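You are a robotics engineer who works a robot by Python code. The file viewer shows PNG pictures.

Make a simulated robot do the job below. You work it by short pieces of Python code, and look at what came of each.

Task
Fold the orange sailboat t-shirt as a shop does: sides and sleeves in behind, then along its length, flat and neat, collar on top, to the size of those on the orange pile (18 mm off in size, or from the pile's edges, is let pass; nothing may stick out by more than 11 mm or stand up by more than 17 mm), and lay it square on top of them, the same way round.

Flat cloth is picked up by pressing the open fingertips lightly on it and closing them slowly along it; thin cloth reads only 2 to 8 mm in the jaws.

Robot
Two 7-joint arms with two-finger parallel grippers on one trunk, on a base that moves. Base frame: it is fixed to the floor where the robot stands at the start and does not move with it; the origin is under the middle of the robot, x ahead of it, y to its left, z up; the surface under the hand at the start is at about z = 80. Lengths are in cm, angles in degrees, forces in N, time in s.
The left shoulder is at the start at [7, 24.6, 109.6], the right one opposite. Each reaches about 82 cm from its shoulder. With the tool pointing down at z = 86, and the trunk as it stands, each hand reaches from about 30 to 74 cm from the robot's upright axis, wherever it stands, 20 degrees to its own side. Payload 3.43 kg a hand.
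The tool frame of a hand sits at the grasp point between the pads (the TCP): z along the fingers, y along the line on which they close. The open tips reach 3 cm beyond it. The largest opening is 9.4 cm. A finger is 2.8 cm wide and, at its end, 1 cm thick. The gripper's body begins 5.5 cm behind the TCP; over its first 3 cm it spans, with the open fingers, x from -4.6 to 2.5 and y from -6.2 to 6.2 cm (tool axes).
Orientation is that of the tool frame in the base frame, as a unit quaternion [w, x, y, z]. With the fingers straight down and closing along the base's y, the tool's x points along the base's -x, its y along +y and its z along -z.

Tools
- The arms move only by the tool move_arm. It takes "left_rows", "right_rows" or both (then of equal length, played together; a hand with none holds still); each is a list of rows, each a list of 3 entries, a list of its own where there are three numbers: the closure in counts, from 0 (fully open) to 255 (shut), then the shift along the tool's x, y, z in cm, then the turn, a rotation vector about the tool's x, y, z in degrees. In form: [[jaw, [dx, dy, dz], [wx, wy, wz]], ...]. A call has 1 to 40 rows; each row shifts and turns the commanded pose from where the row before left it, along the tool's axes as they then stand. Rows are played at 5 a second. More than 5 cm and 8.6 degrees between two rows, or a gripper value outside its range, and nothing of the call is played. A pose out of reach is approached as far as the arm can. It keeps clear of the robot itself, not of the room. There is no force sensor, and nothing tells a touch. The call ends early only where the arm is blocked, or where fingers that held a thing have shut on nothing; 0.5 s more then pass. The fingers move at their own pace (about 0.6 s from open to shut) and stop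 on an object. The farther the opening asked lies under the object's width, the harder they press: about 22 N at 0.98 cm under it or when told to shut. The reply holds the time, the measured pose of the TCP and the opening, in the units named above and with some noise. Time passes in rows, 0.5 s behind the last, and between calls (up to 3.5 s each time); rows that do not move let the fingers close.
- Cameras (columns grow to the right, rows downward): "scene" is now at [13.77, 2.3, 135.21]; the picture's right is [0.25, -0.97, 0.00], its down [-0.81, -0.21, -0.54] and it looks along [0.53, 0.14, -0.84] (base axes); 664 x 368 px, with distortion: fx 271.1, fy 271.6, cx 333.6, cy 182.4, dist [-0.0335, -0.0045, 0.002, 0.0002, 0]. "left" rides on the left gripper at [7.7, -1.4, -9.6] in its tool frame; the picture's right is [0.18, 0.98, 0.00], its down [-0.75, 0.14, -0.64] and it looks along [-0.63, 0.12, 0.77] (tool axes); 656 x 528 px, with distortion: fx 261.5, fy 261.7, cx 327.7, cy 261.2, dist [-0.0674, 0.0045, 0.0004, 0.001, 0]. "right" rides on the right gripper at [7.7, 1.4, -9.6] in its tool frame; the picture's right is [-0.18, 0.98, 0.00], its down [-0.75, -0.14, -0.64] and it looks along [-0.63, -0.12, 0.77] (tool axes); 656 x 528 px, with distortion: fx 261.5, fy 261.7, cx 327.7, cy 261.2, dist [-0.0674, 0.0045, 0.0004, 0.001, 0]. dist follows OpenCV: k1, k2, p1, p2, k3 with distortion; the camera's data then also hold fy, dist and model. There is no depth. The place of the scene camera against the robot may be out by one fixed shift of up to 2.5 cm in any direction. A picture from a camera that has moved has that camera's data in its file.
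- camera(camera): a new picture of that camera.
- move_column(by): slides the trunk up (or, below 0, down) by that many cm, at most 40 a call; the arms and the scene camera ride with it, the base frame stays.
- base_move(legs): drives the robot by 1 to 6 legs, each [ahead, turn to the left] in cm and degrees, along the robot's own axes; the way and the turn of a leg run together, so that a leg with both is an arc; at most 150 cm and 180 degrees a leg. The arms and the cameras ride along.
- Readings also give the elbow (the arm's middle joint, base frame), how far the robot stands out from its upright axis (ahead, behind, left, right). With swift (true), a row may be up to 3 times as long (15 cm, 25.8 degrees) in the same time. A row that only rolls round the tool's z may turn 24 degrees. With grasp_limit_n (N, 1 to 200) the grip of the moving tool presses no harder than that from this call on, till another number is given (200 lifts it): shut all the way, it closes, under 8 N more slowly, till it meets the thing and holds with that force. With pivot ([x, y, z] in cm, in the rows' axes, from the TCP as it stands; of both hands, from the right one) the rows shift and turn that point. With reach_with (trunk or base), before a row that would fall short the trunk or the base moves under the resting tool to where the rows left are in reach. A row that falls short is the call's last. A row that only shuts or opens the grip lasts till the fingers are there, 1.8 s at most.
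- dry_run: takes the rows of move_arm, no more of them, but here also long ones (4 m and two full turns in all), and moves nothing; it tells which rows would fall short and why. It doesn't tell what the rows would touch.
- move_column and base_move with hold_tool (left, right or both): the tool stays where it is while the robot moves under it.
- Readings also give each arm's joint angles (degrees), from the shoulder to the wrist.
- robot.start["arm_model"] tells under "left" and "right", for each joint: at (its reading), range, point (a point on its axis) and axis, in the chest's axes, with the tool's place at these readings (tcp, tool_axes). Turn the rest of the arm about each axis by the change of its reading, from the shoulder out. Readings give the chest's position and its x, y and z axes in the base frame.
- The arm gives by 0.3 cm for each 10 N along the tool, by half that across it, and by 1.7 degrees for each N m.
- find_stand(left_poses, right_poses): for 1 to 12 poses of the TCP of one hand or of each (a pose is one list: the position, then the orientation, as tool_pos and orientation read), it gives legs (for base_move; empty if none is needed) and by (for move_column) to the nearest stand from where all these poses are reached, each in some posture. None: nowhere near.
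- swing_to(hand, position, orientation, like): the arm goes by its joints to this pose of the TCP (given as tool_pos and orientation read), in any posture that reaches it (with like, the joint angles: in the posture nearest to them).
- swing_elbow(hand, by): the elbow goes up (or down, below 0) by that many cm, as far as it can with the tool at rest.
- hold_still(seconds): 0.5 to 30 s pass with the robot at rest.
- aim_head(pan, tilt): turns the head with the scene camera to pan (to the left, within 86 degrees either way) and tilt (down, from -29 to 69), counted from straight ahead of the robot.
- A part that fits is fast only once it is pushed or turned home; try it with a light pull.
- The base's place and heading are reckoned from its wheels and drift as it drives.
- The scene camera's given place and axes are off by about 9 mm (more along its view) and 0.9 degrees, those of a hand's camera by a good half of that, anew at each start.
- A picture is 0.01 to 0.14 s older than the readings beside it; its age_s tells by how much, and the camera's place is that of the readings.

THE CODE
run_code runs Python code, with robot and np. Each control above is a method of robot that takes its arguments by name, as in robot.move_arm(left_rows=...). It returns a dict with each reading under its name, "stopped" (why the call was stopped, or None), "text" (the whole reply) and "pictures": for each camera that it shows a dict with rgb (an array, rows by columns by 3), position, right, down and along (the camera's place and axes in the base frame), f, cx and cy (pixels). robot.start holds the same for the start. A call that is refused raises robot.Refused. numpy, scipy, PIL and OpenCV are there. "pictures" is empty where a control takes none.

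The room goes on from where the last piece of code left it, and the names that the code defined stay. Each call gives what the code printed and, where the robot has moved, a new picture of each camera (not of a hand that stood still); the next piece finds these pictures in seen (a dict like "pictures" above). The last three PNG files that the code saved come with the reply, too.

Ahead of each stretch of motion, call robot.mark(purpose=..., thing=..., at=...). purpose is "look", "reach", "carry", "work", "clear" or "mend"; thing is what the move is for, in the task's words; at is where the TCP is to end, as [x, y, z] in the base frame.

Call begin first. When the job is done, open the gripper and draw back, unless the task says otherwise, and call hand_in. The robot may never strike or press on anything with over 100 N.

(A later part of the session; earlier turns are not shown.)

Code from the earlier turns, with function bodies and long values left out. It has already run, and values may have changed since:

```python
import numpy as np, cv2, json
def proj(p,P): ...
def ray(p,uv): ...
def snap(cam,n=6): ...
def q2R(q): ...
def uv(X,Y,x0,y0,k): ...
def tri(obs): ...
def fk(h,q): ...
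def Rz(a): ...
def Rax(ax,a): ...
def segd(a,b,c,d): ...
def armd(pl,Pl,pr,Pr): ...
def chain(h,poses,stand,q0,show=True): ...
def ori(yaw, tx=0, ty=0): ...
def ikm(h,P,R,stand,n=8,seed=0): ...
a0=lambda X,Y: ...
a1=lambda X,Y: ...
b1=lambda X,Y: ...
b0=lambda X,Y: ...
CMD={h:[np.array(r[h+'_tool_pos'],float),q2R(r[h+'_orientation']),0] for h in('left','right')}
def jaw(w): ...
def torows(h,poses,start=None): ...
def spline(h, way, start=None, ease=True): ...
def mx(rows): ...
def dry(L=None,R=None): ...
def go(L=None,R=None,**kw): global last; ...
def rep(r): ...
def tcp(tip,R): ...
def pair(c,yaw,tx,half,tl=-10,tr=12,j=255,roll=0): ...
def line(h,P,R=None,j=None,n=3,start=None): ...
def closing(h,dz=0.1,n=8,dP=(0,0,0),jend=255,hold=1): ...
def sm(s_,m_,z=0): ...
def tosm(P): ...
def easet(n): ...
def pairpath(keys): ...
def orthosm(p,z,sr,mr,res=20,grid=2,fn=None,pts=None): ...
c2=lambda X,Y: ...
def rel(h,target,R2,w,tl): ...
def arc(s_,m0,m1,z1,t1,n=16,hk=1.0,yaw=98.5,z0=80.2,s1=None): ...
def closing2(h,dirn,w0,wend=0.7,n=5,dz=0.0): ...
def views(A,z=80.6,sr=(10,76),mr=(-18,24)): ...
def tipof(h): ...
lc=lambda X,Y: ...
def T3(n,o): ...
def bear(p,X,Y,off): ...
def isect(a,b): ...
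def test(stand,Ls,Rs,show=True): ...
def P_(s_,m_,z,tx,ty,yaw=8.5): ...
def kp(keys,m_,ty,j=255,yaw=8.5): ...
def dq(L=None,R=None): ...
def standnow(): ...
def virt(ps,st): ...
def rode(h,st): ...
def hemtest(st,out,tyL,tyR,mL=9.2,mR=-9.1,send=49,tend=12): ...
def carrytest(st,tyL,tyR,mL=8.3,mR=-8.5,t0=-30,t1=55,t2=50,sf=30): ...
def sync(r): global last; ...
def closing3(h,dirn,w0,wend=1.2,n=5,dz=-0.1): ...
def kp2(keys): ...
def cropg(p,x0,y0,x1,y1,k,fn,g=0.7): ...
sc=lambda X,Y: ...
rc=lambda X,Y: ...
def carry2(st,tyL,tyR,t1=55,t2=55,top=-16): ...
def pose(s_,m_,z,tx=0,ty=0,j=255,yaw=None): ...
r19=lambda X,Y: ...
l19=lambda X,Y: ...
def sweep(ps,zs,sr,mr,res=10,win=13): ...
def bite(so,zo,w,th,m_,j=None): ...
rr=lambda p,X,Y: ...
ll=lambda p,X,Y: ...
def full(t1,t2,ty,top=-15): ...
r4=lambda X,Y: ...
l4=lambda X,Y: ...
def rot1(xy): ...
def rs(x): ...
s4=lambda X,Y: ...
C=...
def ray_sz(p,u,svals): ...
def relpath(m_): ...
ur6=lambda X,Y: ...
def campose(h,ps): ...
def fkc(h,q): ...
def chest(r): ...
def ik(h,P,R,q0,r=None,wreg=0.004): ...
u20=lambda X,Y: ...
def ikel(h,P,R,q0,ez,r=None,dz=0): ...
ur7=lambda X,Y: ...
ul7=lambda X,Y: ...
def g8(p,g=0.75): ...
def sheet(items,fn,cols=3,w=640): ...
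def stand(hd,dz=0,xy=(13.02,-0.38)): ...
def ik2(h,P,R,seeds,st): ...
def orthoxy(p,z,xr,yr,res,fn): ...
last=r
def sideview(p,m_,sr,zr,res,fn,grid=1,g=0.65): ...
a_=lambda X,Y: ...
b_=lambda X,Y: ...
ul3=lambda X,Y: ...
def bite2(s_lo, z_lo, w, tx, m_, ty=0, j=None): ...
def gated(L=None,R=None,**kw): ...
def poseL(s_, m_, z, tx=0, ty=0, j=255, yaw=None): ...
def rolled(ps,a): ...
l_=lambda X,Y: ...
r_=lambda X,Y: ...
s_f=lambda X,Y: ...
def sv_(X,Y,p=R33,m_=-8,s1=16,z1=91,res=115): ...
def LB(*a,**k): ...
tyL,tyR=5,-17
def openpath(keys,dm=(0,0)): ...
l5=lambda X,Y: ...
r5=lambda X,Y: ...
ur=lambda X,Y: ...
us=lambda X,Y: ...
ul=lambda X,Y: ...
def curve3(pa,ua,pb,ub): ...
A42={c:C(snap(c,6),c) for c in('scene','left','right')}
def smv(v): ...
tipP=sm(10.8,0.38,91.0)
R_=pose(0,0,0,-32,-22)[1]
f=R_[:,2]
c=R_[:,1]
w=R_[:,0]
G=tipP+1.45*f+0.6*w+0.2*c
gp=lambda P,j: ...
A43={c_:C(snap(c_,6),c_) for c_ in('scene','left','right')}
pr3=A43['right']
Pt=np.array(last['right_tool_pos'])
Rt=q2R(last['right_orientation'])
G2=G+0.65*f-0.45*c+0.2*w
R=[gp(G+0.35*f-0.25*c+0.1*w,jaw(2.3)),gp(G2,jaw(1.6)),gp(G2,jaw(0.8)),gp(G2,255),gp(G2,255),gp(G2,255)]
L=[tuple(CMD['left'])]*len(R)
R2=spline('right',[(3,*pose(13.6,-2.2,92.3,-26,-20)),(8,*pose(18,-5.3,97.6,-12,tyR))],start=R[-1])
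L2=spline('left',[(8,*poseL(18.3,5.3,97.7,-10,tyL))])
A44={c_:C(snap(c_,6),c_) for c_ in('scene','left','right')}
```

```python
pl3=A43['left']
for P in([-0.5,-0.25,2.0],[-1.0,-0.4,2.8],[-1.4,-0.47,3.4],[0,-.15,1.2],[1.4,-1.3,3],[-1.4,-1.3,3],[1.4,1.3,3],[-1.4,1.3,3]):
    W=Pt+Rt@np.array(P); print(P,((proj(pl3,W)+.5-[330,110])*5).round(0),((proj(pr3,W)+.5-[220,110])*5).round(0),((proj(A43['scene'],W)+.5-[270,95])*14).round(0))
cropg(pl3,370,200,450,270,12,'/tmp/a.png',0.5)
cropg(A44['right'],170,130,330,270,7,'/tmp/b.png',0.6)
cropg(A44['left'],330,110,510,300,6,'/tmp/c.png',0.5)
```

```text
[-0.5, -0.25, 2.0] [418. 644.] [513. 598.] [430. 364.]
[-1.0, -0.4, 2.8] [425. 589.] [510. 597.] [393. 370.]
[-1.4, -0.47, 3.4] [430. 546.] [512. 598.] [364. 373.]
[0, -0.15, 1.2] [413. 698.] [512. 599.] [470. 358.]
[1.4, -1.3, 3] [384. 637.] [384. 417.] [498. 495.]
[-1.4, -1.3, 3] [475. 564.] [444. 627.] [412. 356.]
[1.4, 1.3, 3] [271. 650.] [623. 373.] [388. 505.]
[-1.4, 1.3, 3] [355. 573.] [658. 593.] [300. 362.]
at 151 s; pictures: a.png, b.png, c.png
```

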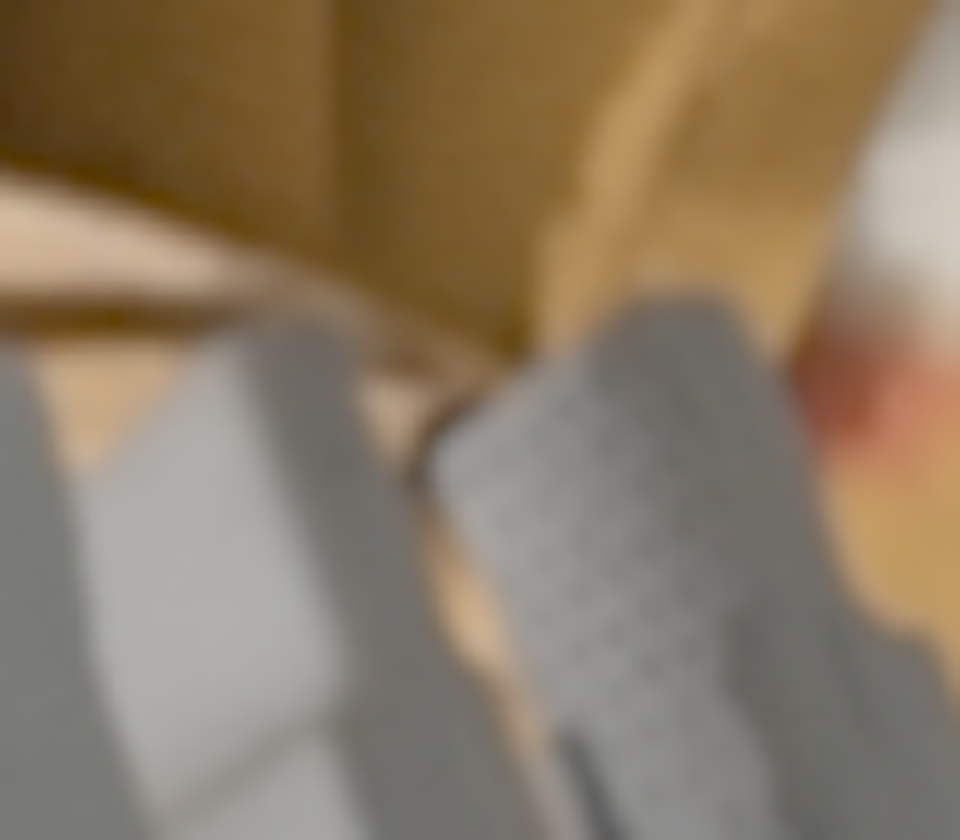

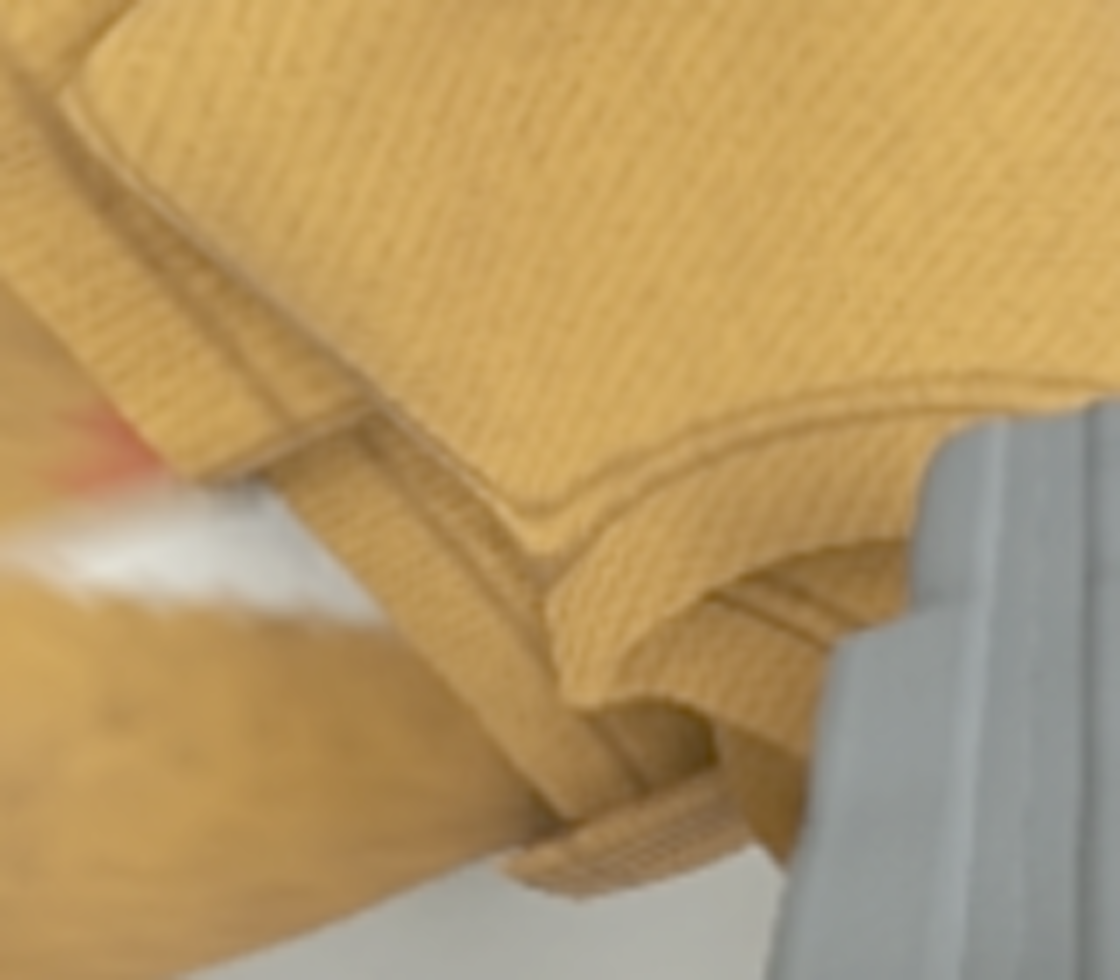

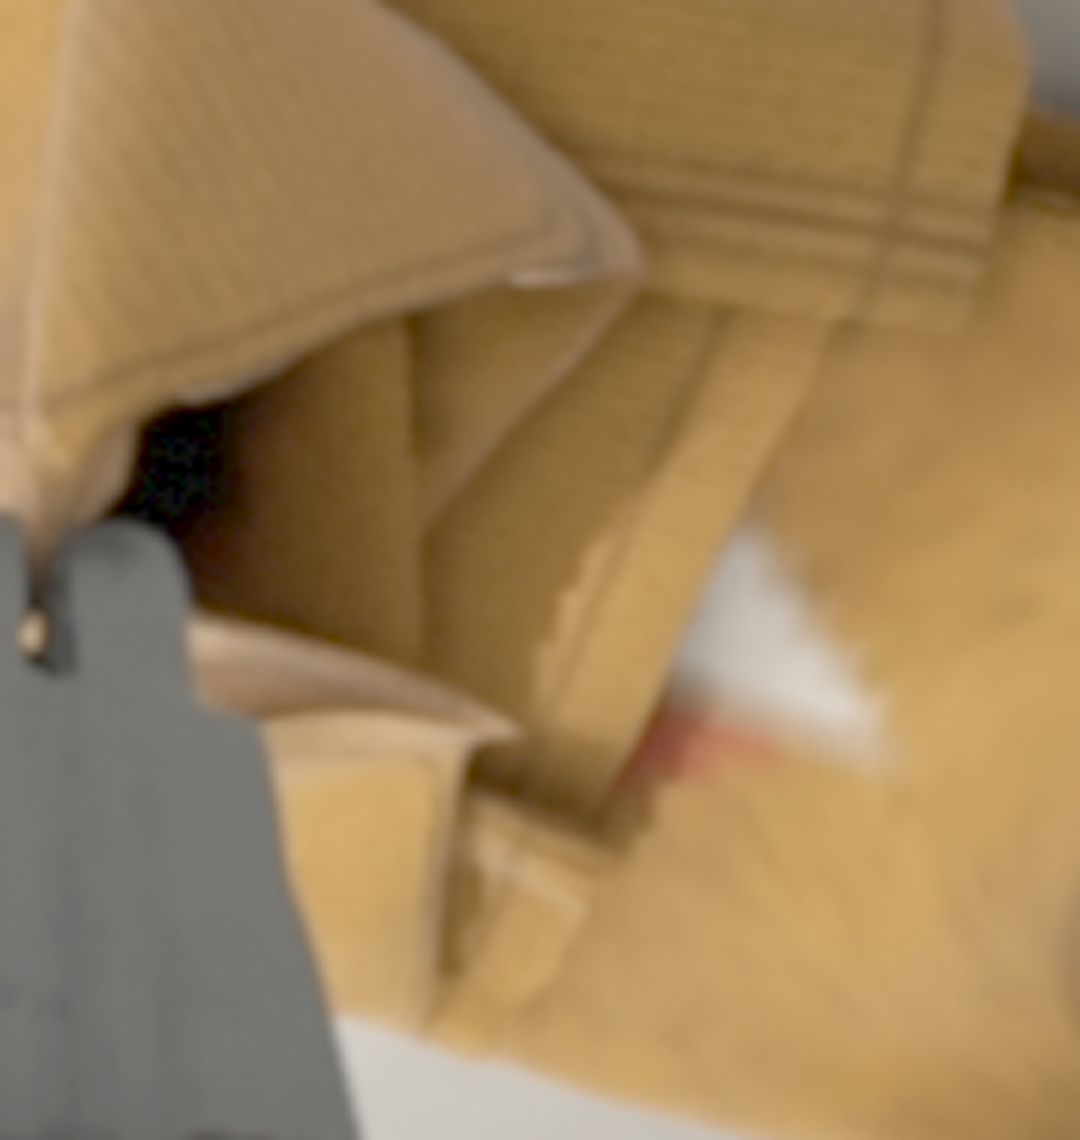

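```python
pr,ps,pl=A44['right'],A44['scene'],A44['left']
ur=lambda X,Y:uv(X,Y,170,130,7); us=lambda X,Y:uv(X,Y,210,70,8); ul=lambda X,Y:uv(X,Y,330,110,6)
T3('tip',[(pr,ur(578,703)),(pl,ul(522,735))])
T3('junc',[(pr,ur(540,525)),(ps,us(738,478))])
T3('junc l',[(pr,ur(540,525)),(pl,ul(448,765))])
T3('notch',[(pr,ur(548,590)),(pl,ul(475,750))])
T3('shoulder',[(pr,ur(62,98)),(ps,us(965,600))])
T3('hemflap',[(pr,ur(195,482)),(pl,ul(612,860))])
T3('far shoulder',[(pl,ul(642,265)),(A42['scene'],uv(425,320,220,70,8))])
```

```text
tip [11.33  1.18] z 90.64 err 0.9
junc [11.97 -1.  ] z 89.63 err 0.0
junc l [11.71 -0.62] z 89.2 err 1.3
notch [11.52  0.05] z 89.63 err 0.8
shoulder [ 8.94 -6.72] z 86.74 err 1.8
hemflap [ 7.99 -2.28] z 88.16 err 0.2
far shoulder [12.79  7.75] z 90.53 err 2.5
at 151 s; pictures: none, as the robot has not moved
```

```python
def vsm(s_,m_,z): return sm(s_,m_,z)-sm(0,0,0)
nrm=vsm(0.45,-0.62,0.64); nrm/=np.linalg.norm(nrm)
tipP=sm(12,1.2,91.8); q0=np.array(last['right_joint angles'],float); out=[]
for tx in(-25,-32,-38,-44,-50):
  for ty in(-10,-16,-22,-28,-34):
    R0=pose(0,0,0,tx,ty)[1]; f=R0[:,2]; nl=nrm@R0; a=np.degrees(np.arctan2(-nl[0],nl[1]))
    R1=R0@Rax([0,0,1],a); G=tipP+2.2*f+0.6*R1[:,0]
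    q,e,el=ik('right',G-3*f,R1,q0); q2,e2,_=ik('right',G-5.5*f,R1,q0)
    body=min((G+R1@np.array([x,y,-8.5]))[2] for x in(-4.6,2.5) for y in(-6.2,6.2))
    print(tx,ty,'roll',round(a),'slope',round(np.degrees(np.arcsin(-nl[2]))),'err',round(e,2),round(e2,2),'body z',round(body,1),q.round(0))
```

```text
-25 -10 roll -39 slope 30 err 2.68 2.69 body z 94.8 [  90.  -23.   90.   21.  -33. -101.  -22.]
-25 -16 roll -36 slope 33 err 1.02 0.83 body z 94.7 [ 89. -23.  91.  20. -34. -96. -22.]
-25 -22 roll -32 slope 36 err 0.01 0.01 body z 94.4 [ 87. -17.  94.  31. -41. -88. -19.]
-25 -28 roll -28 slope 40 err 0.01 0.0 body z 94.0 [ 86.  -9.  93.  45. -46. -76. -13.]
-25 -34 roll -24 slope 42 err 0.0 0.0 body z 93.4 [ 85.  -3.  93.  55. -52. -66.  -8.]
-32 -10 roll -38 slope 24 err 3.36 3.49 body z 93.7 [  88.  -23.   91.   18.  -26. -104.  -22.]
-32 -16 roll -35 slope 28 err 1.71 1.64 body z 93.6 [ 88. -23.  91.  17. -27. -99. -23.]
-32 -22 roll -33 slope 31 err 0.09 0.03 body z 93.3 [ 86. -23.  96.  16. -33. -94. -23.]
-32 -28 roll -29 slope 34 err 0.01 0.01 body z 93.0 [ 84. -11.  96.  39. -41. -81. -16.]
-32 -34 roll -26 slope 37 err 0.0 0.0 body z 92.5 [ 82.  -4.  96.  50. -46. -70. -12.]
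-38 -10 roll -37 slope 19 err 3.98 4.21 body z 92.7 [  87.  -23.   91.   16.  -20. -107.  -21.]
-38 -16 roll -35 slope 23 err 2.35 2.38 body z 92.6 [  87.  -23.   92.   15.  -22. -101.  -23.]
-38 -22 roll -33 slope 26 err 0.73 0.57 body z 92.4 [ 85. -23.  95.  14. -25. -97. -24.]
-38 -28 roll -30 slope 30 err 0.01 0.01 body z 92.1 [ 82. -13.  99.  32. -35. -85. -19.]
-38 -34 roll -27 slope 32 err 0.01 0.0 body z 91.7 [ 80.  -6.  99.  46. -41. -73. -15.]
-44 -10 roll -37 slope 15 err 4.62 4.96 body z 91.7 [  86.  -23.   92.   14.  -15. -109.  -21.]
-44 -16 roll -36 slope 18 err 3.0 3.14 body z 91.6 [  85.  -23.   94.   13.  -18. -104.  -23.]
-44 -22 roll -34 slope 22 err 1.39 1.33 body z 91.5 [ 84. -23.  98.  12. -23. -99. -24.]
-44 -28 roll -32 slope 25 err 0.03 0.02 body z 91.2 [ 81. -18. 102.  22. -30. -91. -22.]
-44 -34 roll -29 slope 28 err 0.01 0.01 body z 90.9 [ 78.  -7. 102.  41. -37. -77. -18.]
-50 -10 roll -38 slope 10 err 5.28 5.72 body z 90.7 [  84.  -23.   96.   12.  -13. -112.  -20.]
-50 -16 roll -37 slope 14 err 3.66 3.9 body z 90.7 [  83.  -23.  104.   11.  -22. -108.  -21.]
-50 -22 roll -35 slope 17 err 2.05 2.08 body z 90.6 [  82.  -23.  105.   11.  -24. -102.  -23.]
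-50 -28 roll -34 slope 21 err 0.45 0.28 body z 90.4 [ 81. -22. 105.  12. -25. -97. -25.]
-50 -34 roll -31 slope 24 err 0.01 0.01 body z 90.1 [ 77. -10. 104.  35. -32. -81. -21.]
at 151 s; pictures: none, as the robot has not moved
```

```python
R_=pose(0,0,0,-50,-34)[1]@Rax([0,0,1],-31); f=R_[:,2]; c=R_[:,1]; w=R_[:,0]
gp=lambda P,j:(P-3*f,R_,j)
tipP=sm(11.9,1.4,91.6)
G=tipP-1.6*f+0.6*w+0.2*c
print(smv(G-sm(0,0,0)),smv(f),smv(c),smv(w))
R=spline('right',[(5,*rolled(pose(12,-3.6,95.3,-32,-26,jaw(2.5)),-16)),(11,*gp(G,jaw(3.6)))])
L=spline('left',[(11,*poseL(18.8,5.1,98.8,-10,tyL))])
robot.mark(purpose="mend",thing="orange sailboat t-shirt",at=[float(v) for v in R[-1][0]])
r=gated(L,R)
A45={c_:C(snap(c_,6),c_) for c_ in('scene','left','right')}
cropg(A45['right'],220,90,440,310,5,'/tmp/b.png',0.6)
cropg(A45['left'],330,110,510,300,6,'/tmp/a.png',0.5)
```

```text
[ 1.106e+01 -1.000e-02  9.213e+01] [ 0.64  0.56 -0.53] [ 0.77 -0.43  0.47] [ 0.04 -0.71 -0.7 ]
every row is in reach {'left': (np.float64(0.13), np.float64(0.0)), 'right': (np.float64(2.01), np.float64(5.25))}
t 153.6 stopped None chest [13.03, -0.39, 109.91]
left [ 66.04 -25.52 101.77] off [-0.03  0.04  0.03] [ 0.3 -0.2 -0.3] w 0.25 q [144.9, 22.5, 19.8, 85.3, -0.7, -94.8, -74.1] elbow [55.7, 0.9, 130.5]
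right [ 60.28 -35.61  93.74] off [ 0.01 -0.09  0.02] [ 0. -0. -0.] w 3.7 q [77.6, -4.7, 105.7, 39.1, -31.1, -84.0, -18.5] elbow [18.9, -40.1, 104.5]
at 154 s; pictures: scene, right, left, b.png, a.png
```

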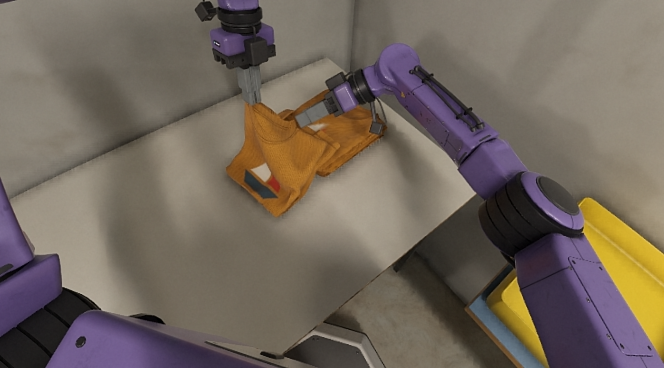

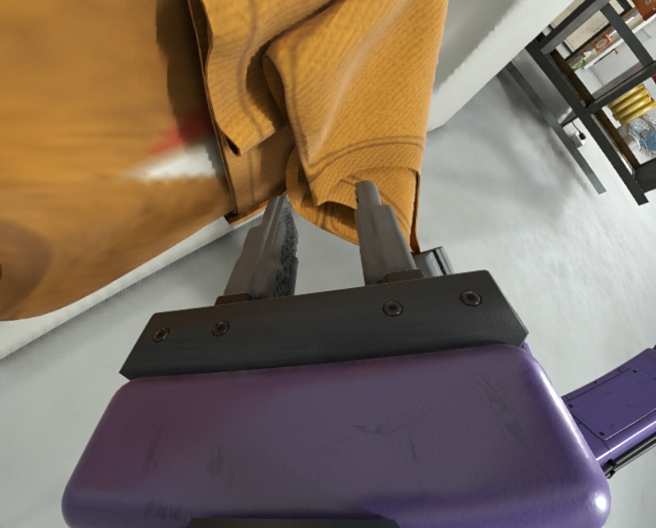

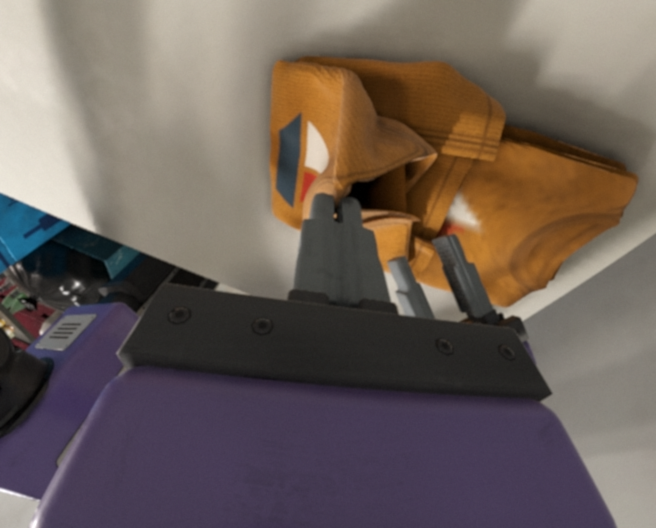

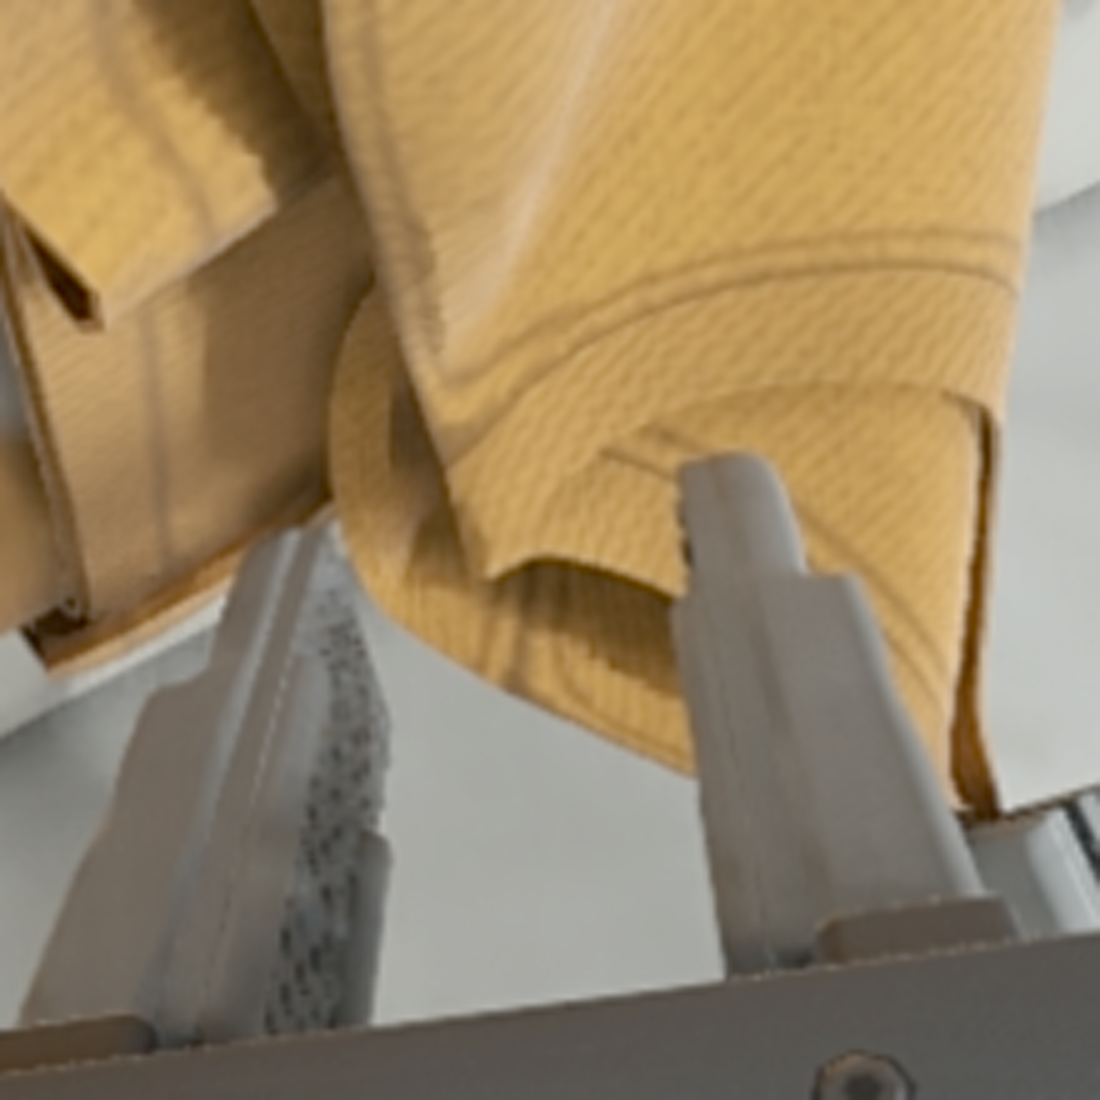

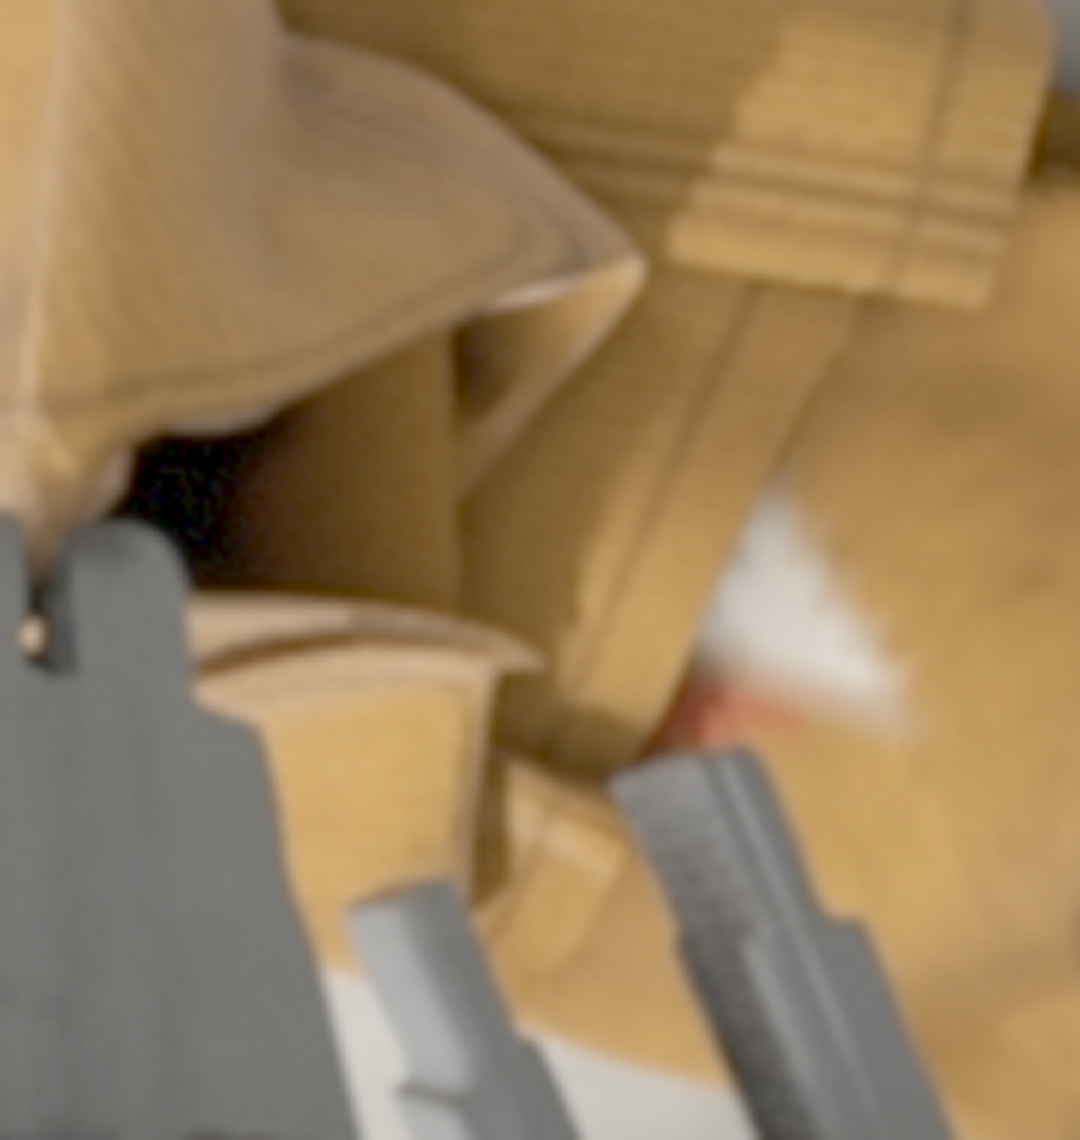

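```python
pr,ps,pl=A45['right'],A45['scene'],A45['left']
ur=lambda X,Y:uv(X,Y,220,90,5)
Pt=np.array(last['right_tool_pos']); Rt=q2R(last['right_orientation'])
for n,o in(('tip',[(pr,ur(487,582)),(pl,ul(545,662))]),('notch',[(pr,ur(445,470)),(pl,ul(497,675))]),('junc',[(pr,ur(450,400)),(pl,ul(475,685))])):
    P,e=tri(o); print(n,tosm(P).round(2),P[2].round(2),'tool',((P-Pt)@Rt).round(2),np.abs(e).max())
curve3(pr,[ur(540,558),ur(610,572),ur(670,597)],pl,[ul(545,662),ul(480,630),ul(400,608),ul(300,597),ul(190,592)])
print('tool of those:')
for P in([1.4,-1.85,3],[-1.4,-1.85,3],[1.4,1.85,3],[-1.4,1.85,3]):
    W=Pt+Rt@np.array(P); print(P,((proj(pl,W)+.5-[330,110])*6).round(0),((proj(pr,W)+.5-[220,90])*5).round(0))
cropg(ps,240,90,350,170,10,'/tmp/a.png',0.6)
```

```text
tip [11.79  1.91] 91.15 tool [-0.64 -0.66  5.13] 0.6
notch [11.85  0.84] 89.93 tool [ 0.98 -0.73  5.21] 2.3
junc [12.03  0.23] 89.44 tool [ 1.77 -0.56  5.25] 1.1
[328. 201.] [12.7  2.1] 91.2 e 0.1
[342. 204.] [13.6  2.5] 91.8 e 0.1
[354. 209.] [14.4  2.8] 92.5 e 0.0
tool of those:
[1.4, -1.85, 3] [621. 781.] [338. 528.]
[-1.4, -1.85, 3] [709. 760.] [403. 736.]
[1.4, 1.85, 3] [407. 877.] [677. 467.]
[-1.4, 1.85, 3] [470. 868.] [706. 687.]
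at 154 s; pictures: a.png
```

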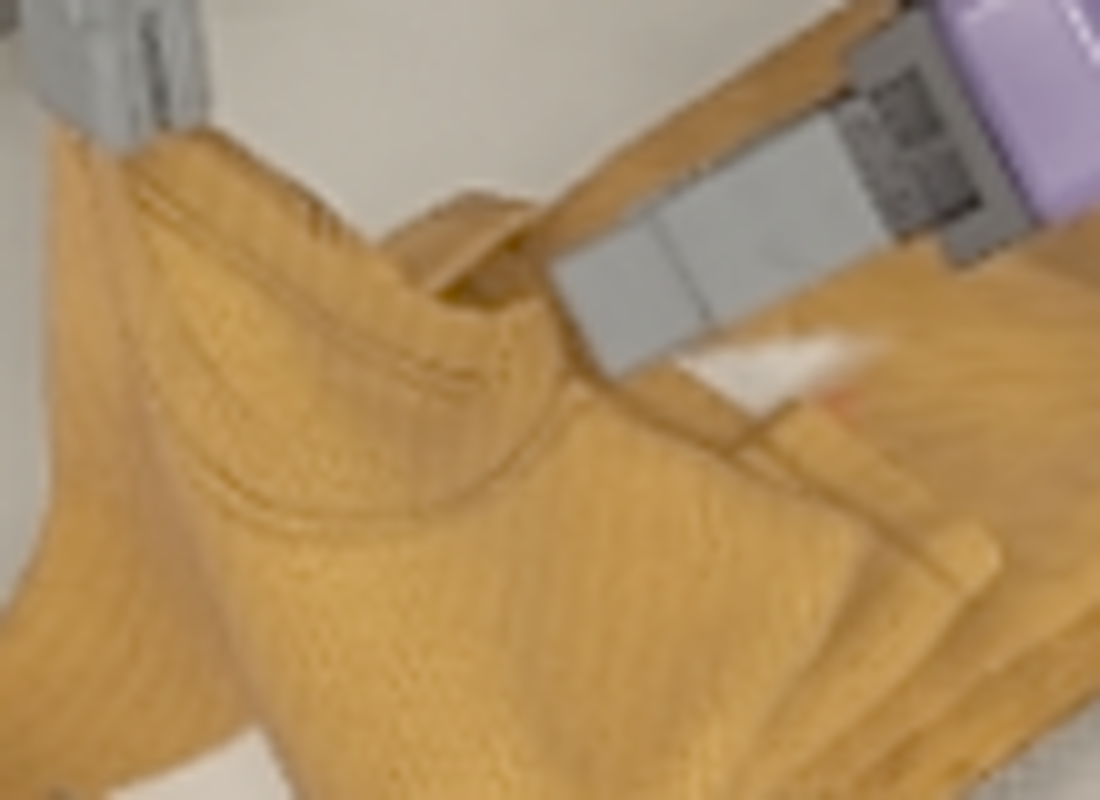

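```python
G2=G+4.0*f+0.6*w-0.1*c
R=spline('right',[(5,*gp(G2,jaw(3.4)))])+[gp(G2+0.1*f,jaw(2.2)),gp(G2+0.2*f,jaw(1.0)),gp(G2+0.2*f,255),gp(G2+0.2*f,255),gp(G2+0.2*f,255)]
robot.mark(purpose="mend",thing="orange sailboat t-shirt",at=[float(v) for v in R[-1][0]])
r=gated(None,R)
A46={c_:C(snap(c_,4),c_) for c_ in('left','right')}
cropg(A46['right'],220,90,440,310,4,'/tmp/b.png',0.6)
cropg(A46['left'],330,110,510,300,4,'/tmp/a.png',0.5)
```

```text
every row is in reach {'right': (np.float64(1.21), np.float64(0.0))}
t 160.6 stopped None chest [13.03, -0.38, 109.91]
left [ 66.04 -25.52 101.76] off [-0.03  0.04  0.02] [ 0.3 -0.2 -0.3] w 0.25 q [144.9, 22.5, 19.9, 85.3, -0.7, -94.8, -74.1] elbow [55.7, 0.9, 130.5]
right [ 61.92 -32.76  91.12] off [ 0.04 -0.08  0.1 ] [ 0.  -0.1  0.1] w 0.31 q [75.9, -9.9, 103.9, 34.4, -32.0, -80.7, -21.8] elbow [20.5, -37.9, 103.8]
at 161 s; pictures: scene, right, b.png, a.png
```

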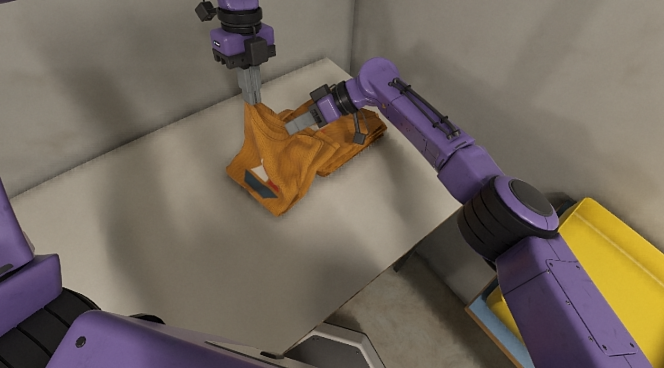

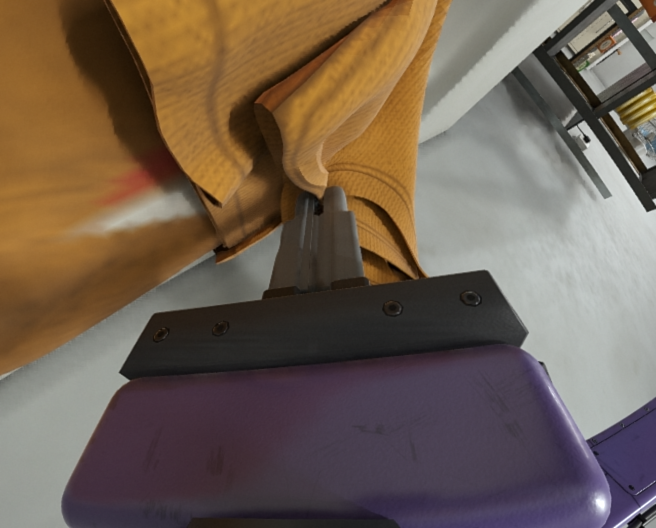

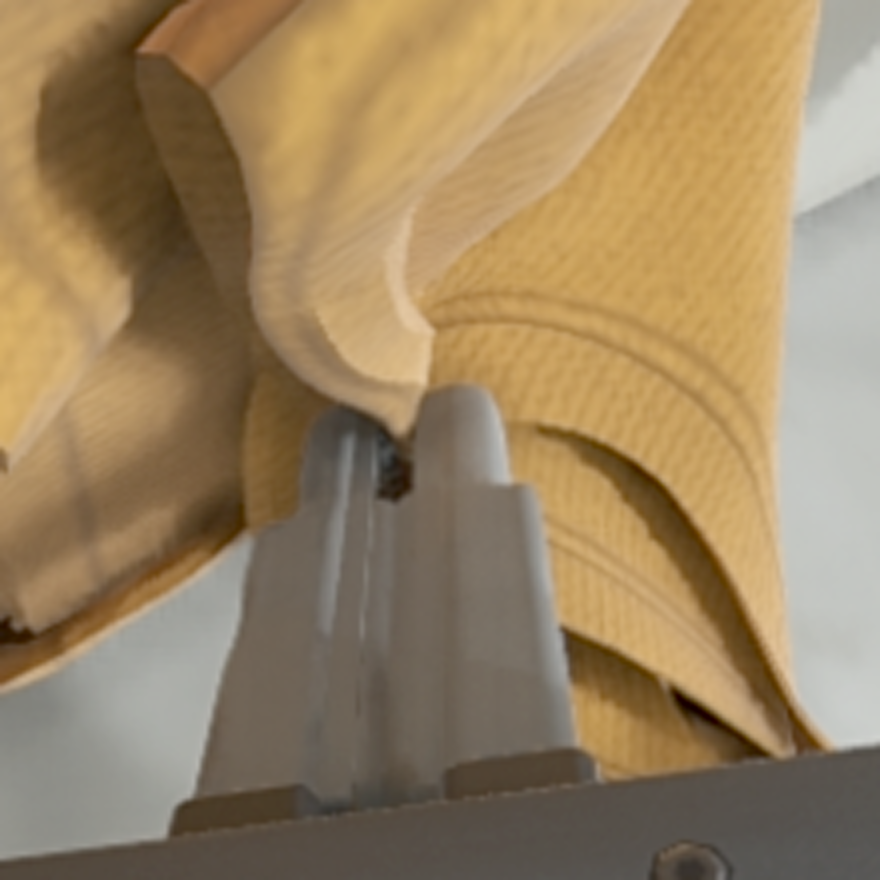

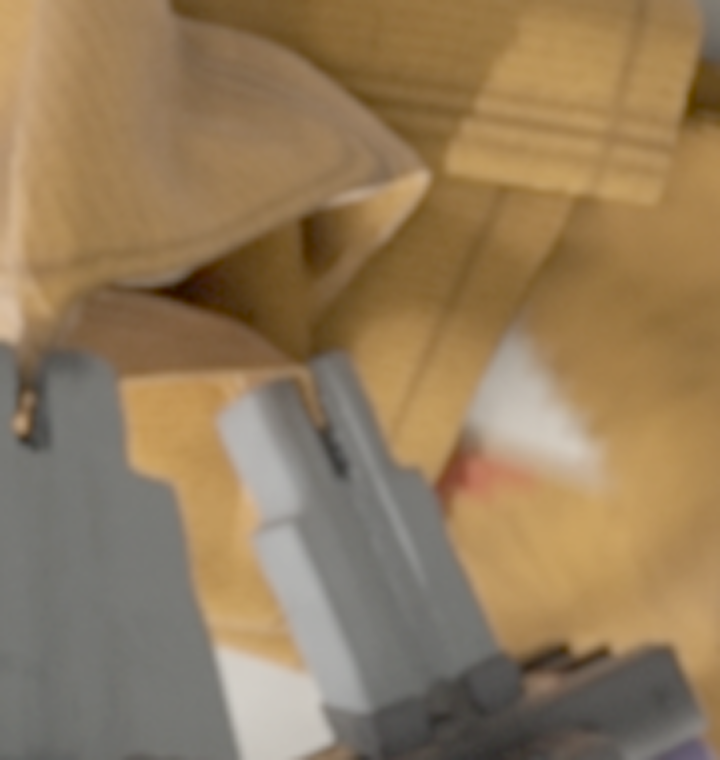

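```python
tyR=-24
R=spline('right',[(4,*rolled(pose(14.8,-1.2,92.8,-38,-31),-20)),(10,*pose(19.5,-5.6,99.2,-13,tyR))])
L=spline('left',[(10,*poseL(19.8,5.2,99.3,-10,tyL))])
robot.mark(purpose="mend",thing="orange sailboat t-shirt",at=[float(v) for v in R[-1][0]])
r=gated(L,R)
A47={c_:C(snap(c_,6),c_) for c_ in('scene','left','right')}
sheet([(47,'left'),(47,'right')],'/tmp/a.png',cols=2,w=950)
cropg(A47['scene'],210,70,400,230,7,'/tmp/c.png',0.6)
```

```text
every row is in reach {'left': (np.float64(0.13), np.float64(0.0)), 'right': (np.float64(2.13), np.float64(4.91))}
t 163.2 stopped None chest [13.03, -0.4, 109.7]
left [ 66.04 -24.61 102.24] off [ 0.   -0.06 -0.  ] [ 0.2 -0.1 -0.2] w 0.25 q [146.9, 23.4, 19.2, 86.9, -0.7, -95.4, -74.0] elbow [55.6, 1.9, 130.7]
right [ 53.92 -26.64 101.87] off [ 0.01 -0.09 -0.  ] [ 0.2 -0.2 -0.3] w 0.31 q [107.3, 4.9, 85.7, 82.5, -47.0, -73.6, 39.1] elbow [15.0, -42.7, 118.1]
at 163 s; pictures: scene, right, left, a.png, c.png
```

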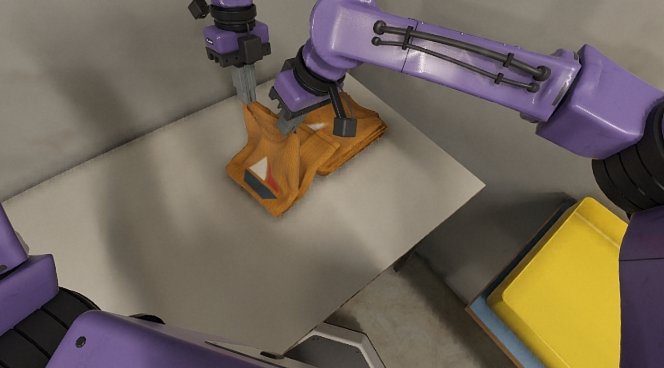

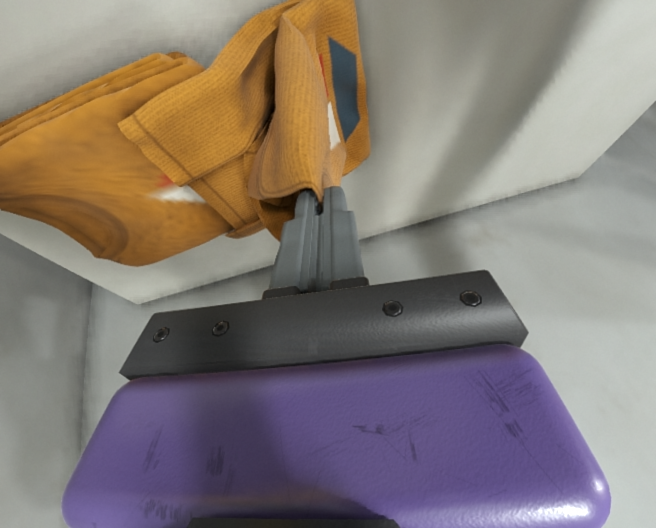

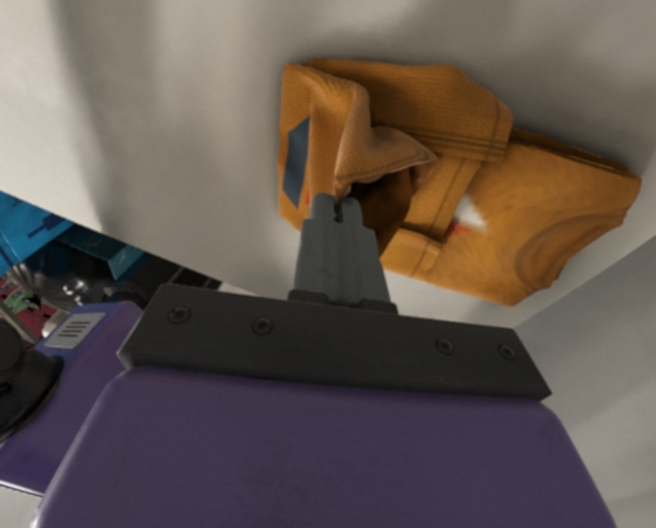

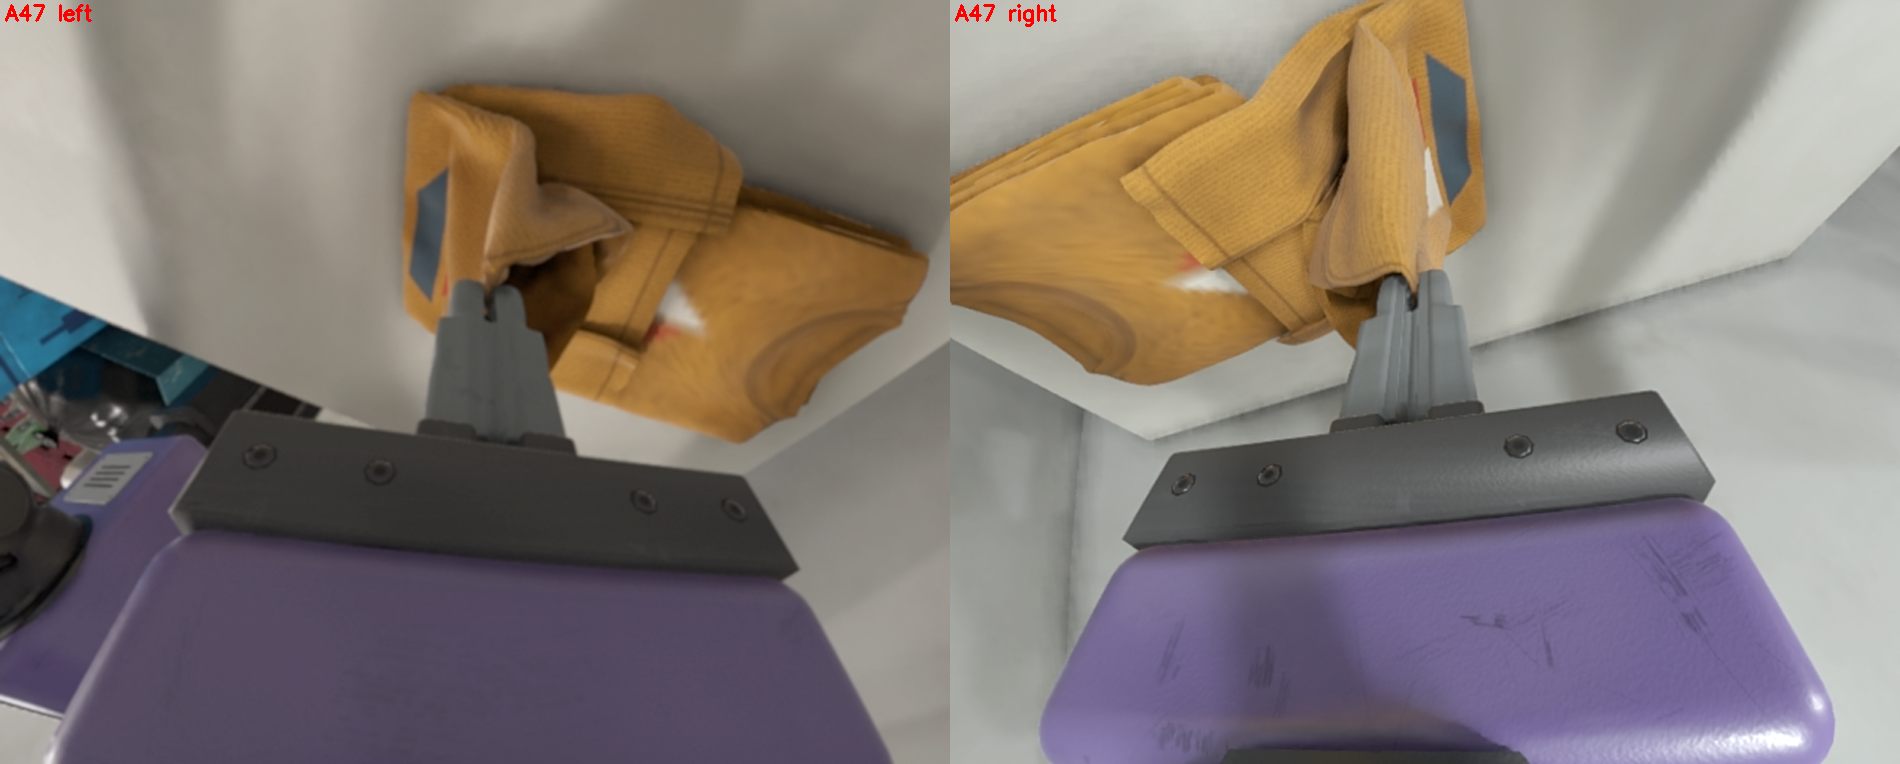

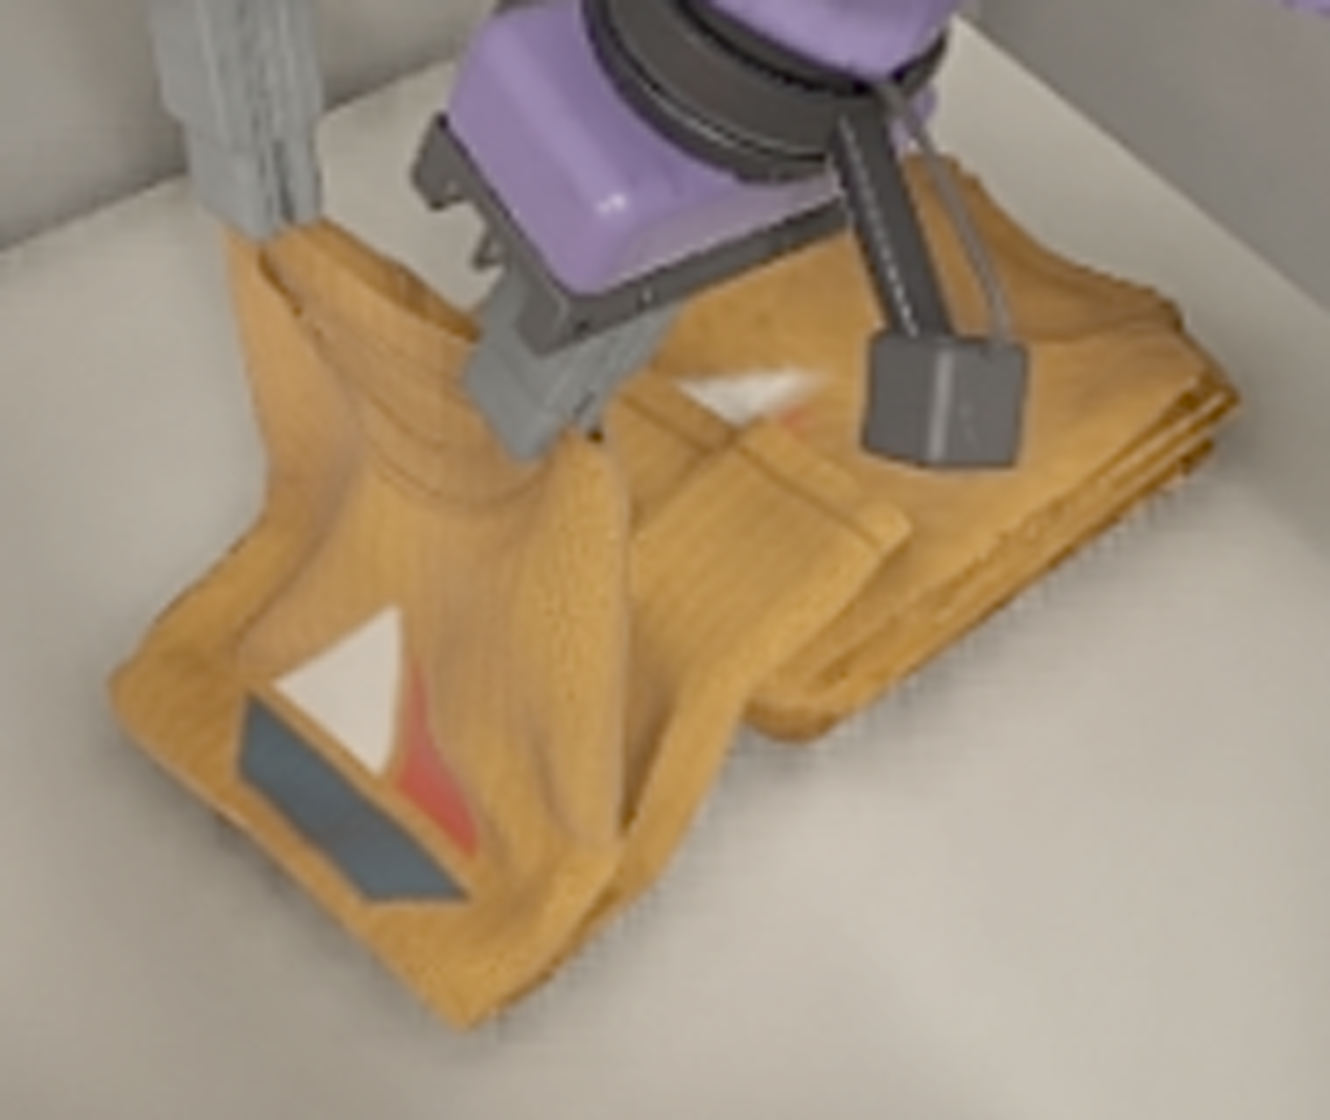

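```python
keys=[(0,19.5,99.2,-12,5.2,-5.6,0.3),(4,24.5,102.9,-13,5.2,-5.9,0),(8,30,104.4,-17,5.2,-6.0,0),(11,34.5,103.6,-22,5.2,-6.0,0)]
L,R=openpath(keys)
robot.mark(purpose="mend",thing="orange sailboat t-shirt",at=[float(v) for v in R[-1][0]])
r=gated(L,R)
A48={c_:C(snap(c_,6),c_) for c_ in('scene','left','right')}
sheet([(48,'left'),(48,'right')],'/tmp/a.png',cols=2,w=950)
cropg(A48['scene'],150,70,400,250,6,'/tmp/c.png',0.6)
```

```text
every row is in reach {'left': (np.float64(1.93), np.float64(2.01)), 'right': (np.float64(1.99), np.float64(1.88))}
t 166.1 stopped None chest [13.03, -0.37, 109.53]
left [ 64.17 -10.55 106.4 ] off [-0.03  0.02  0.03] [-0.4 -0.4  0. ] w 0.25 q [169.6, 29.2, 5.9, 106.4, 2.1, -110.2, -69.1] elbow [52.4, 11.5, 134.0]
right [ 51.64 -12.18 106.17] off [ 0.03 -0.04  0.03] [-0.1 -0.2 -0.3] w 0.31 q [113.7, -3.3, 90.9, 89.1, -43.3, -68.0, 54.8] elbow [17.3, -39.0, 121.2]
at 167 s; pictures: scene, right, left, a.png, c.png
```

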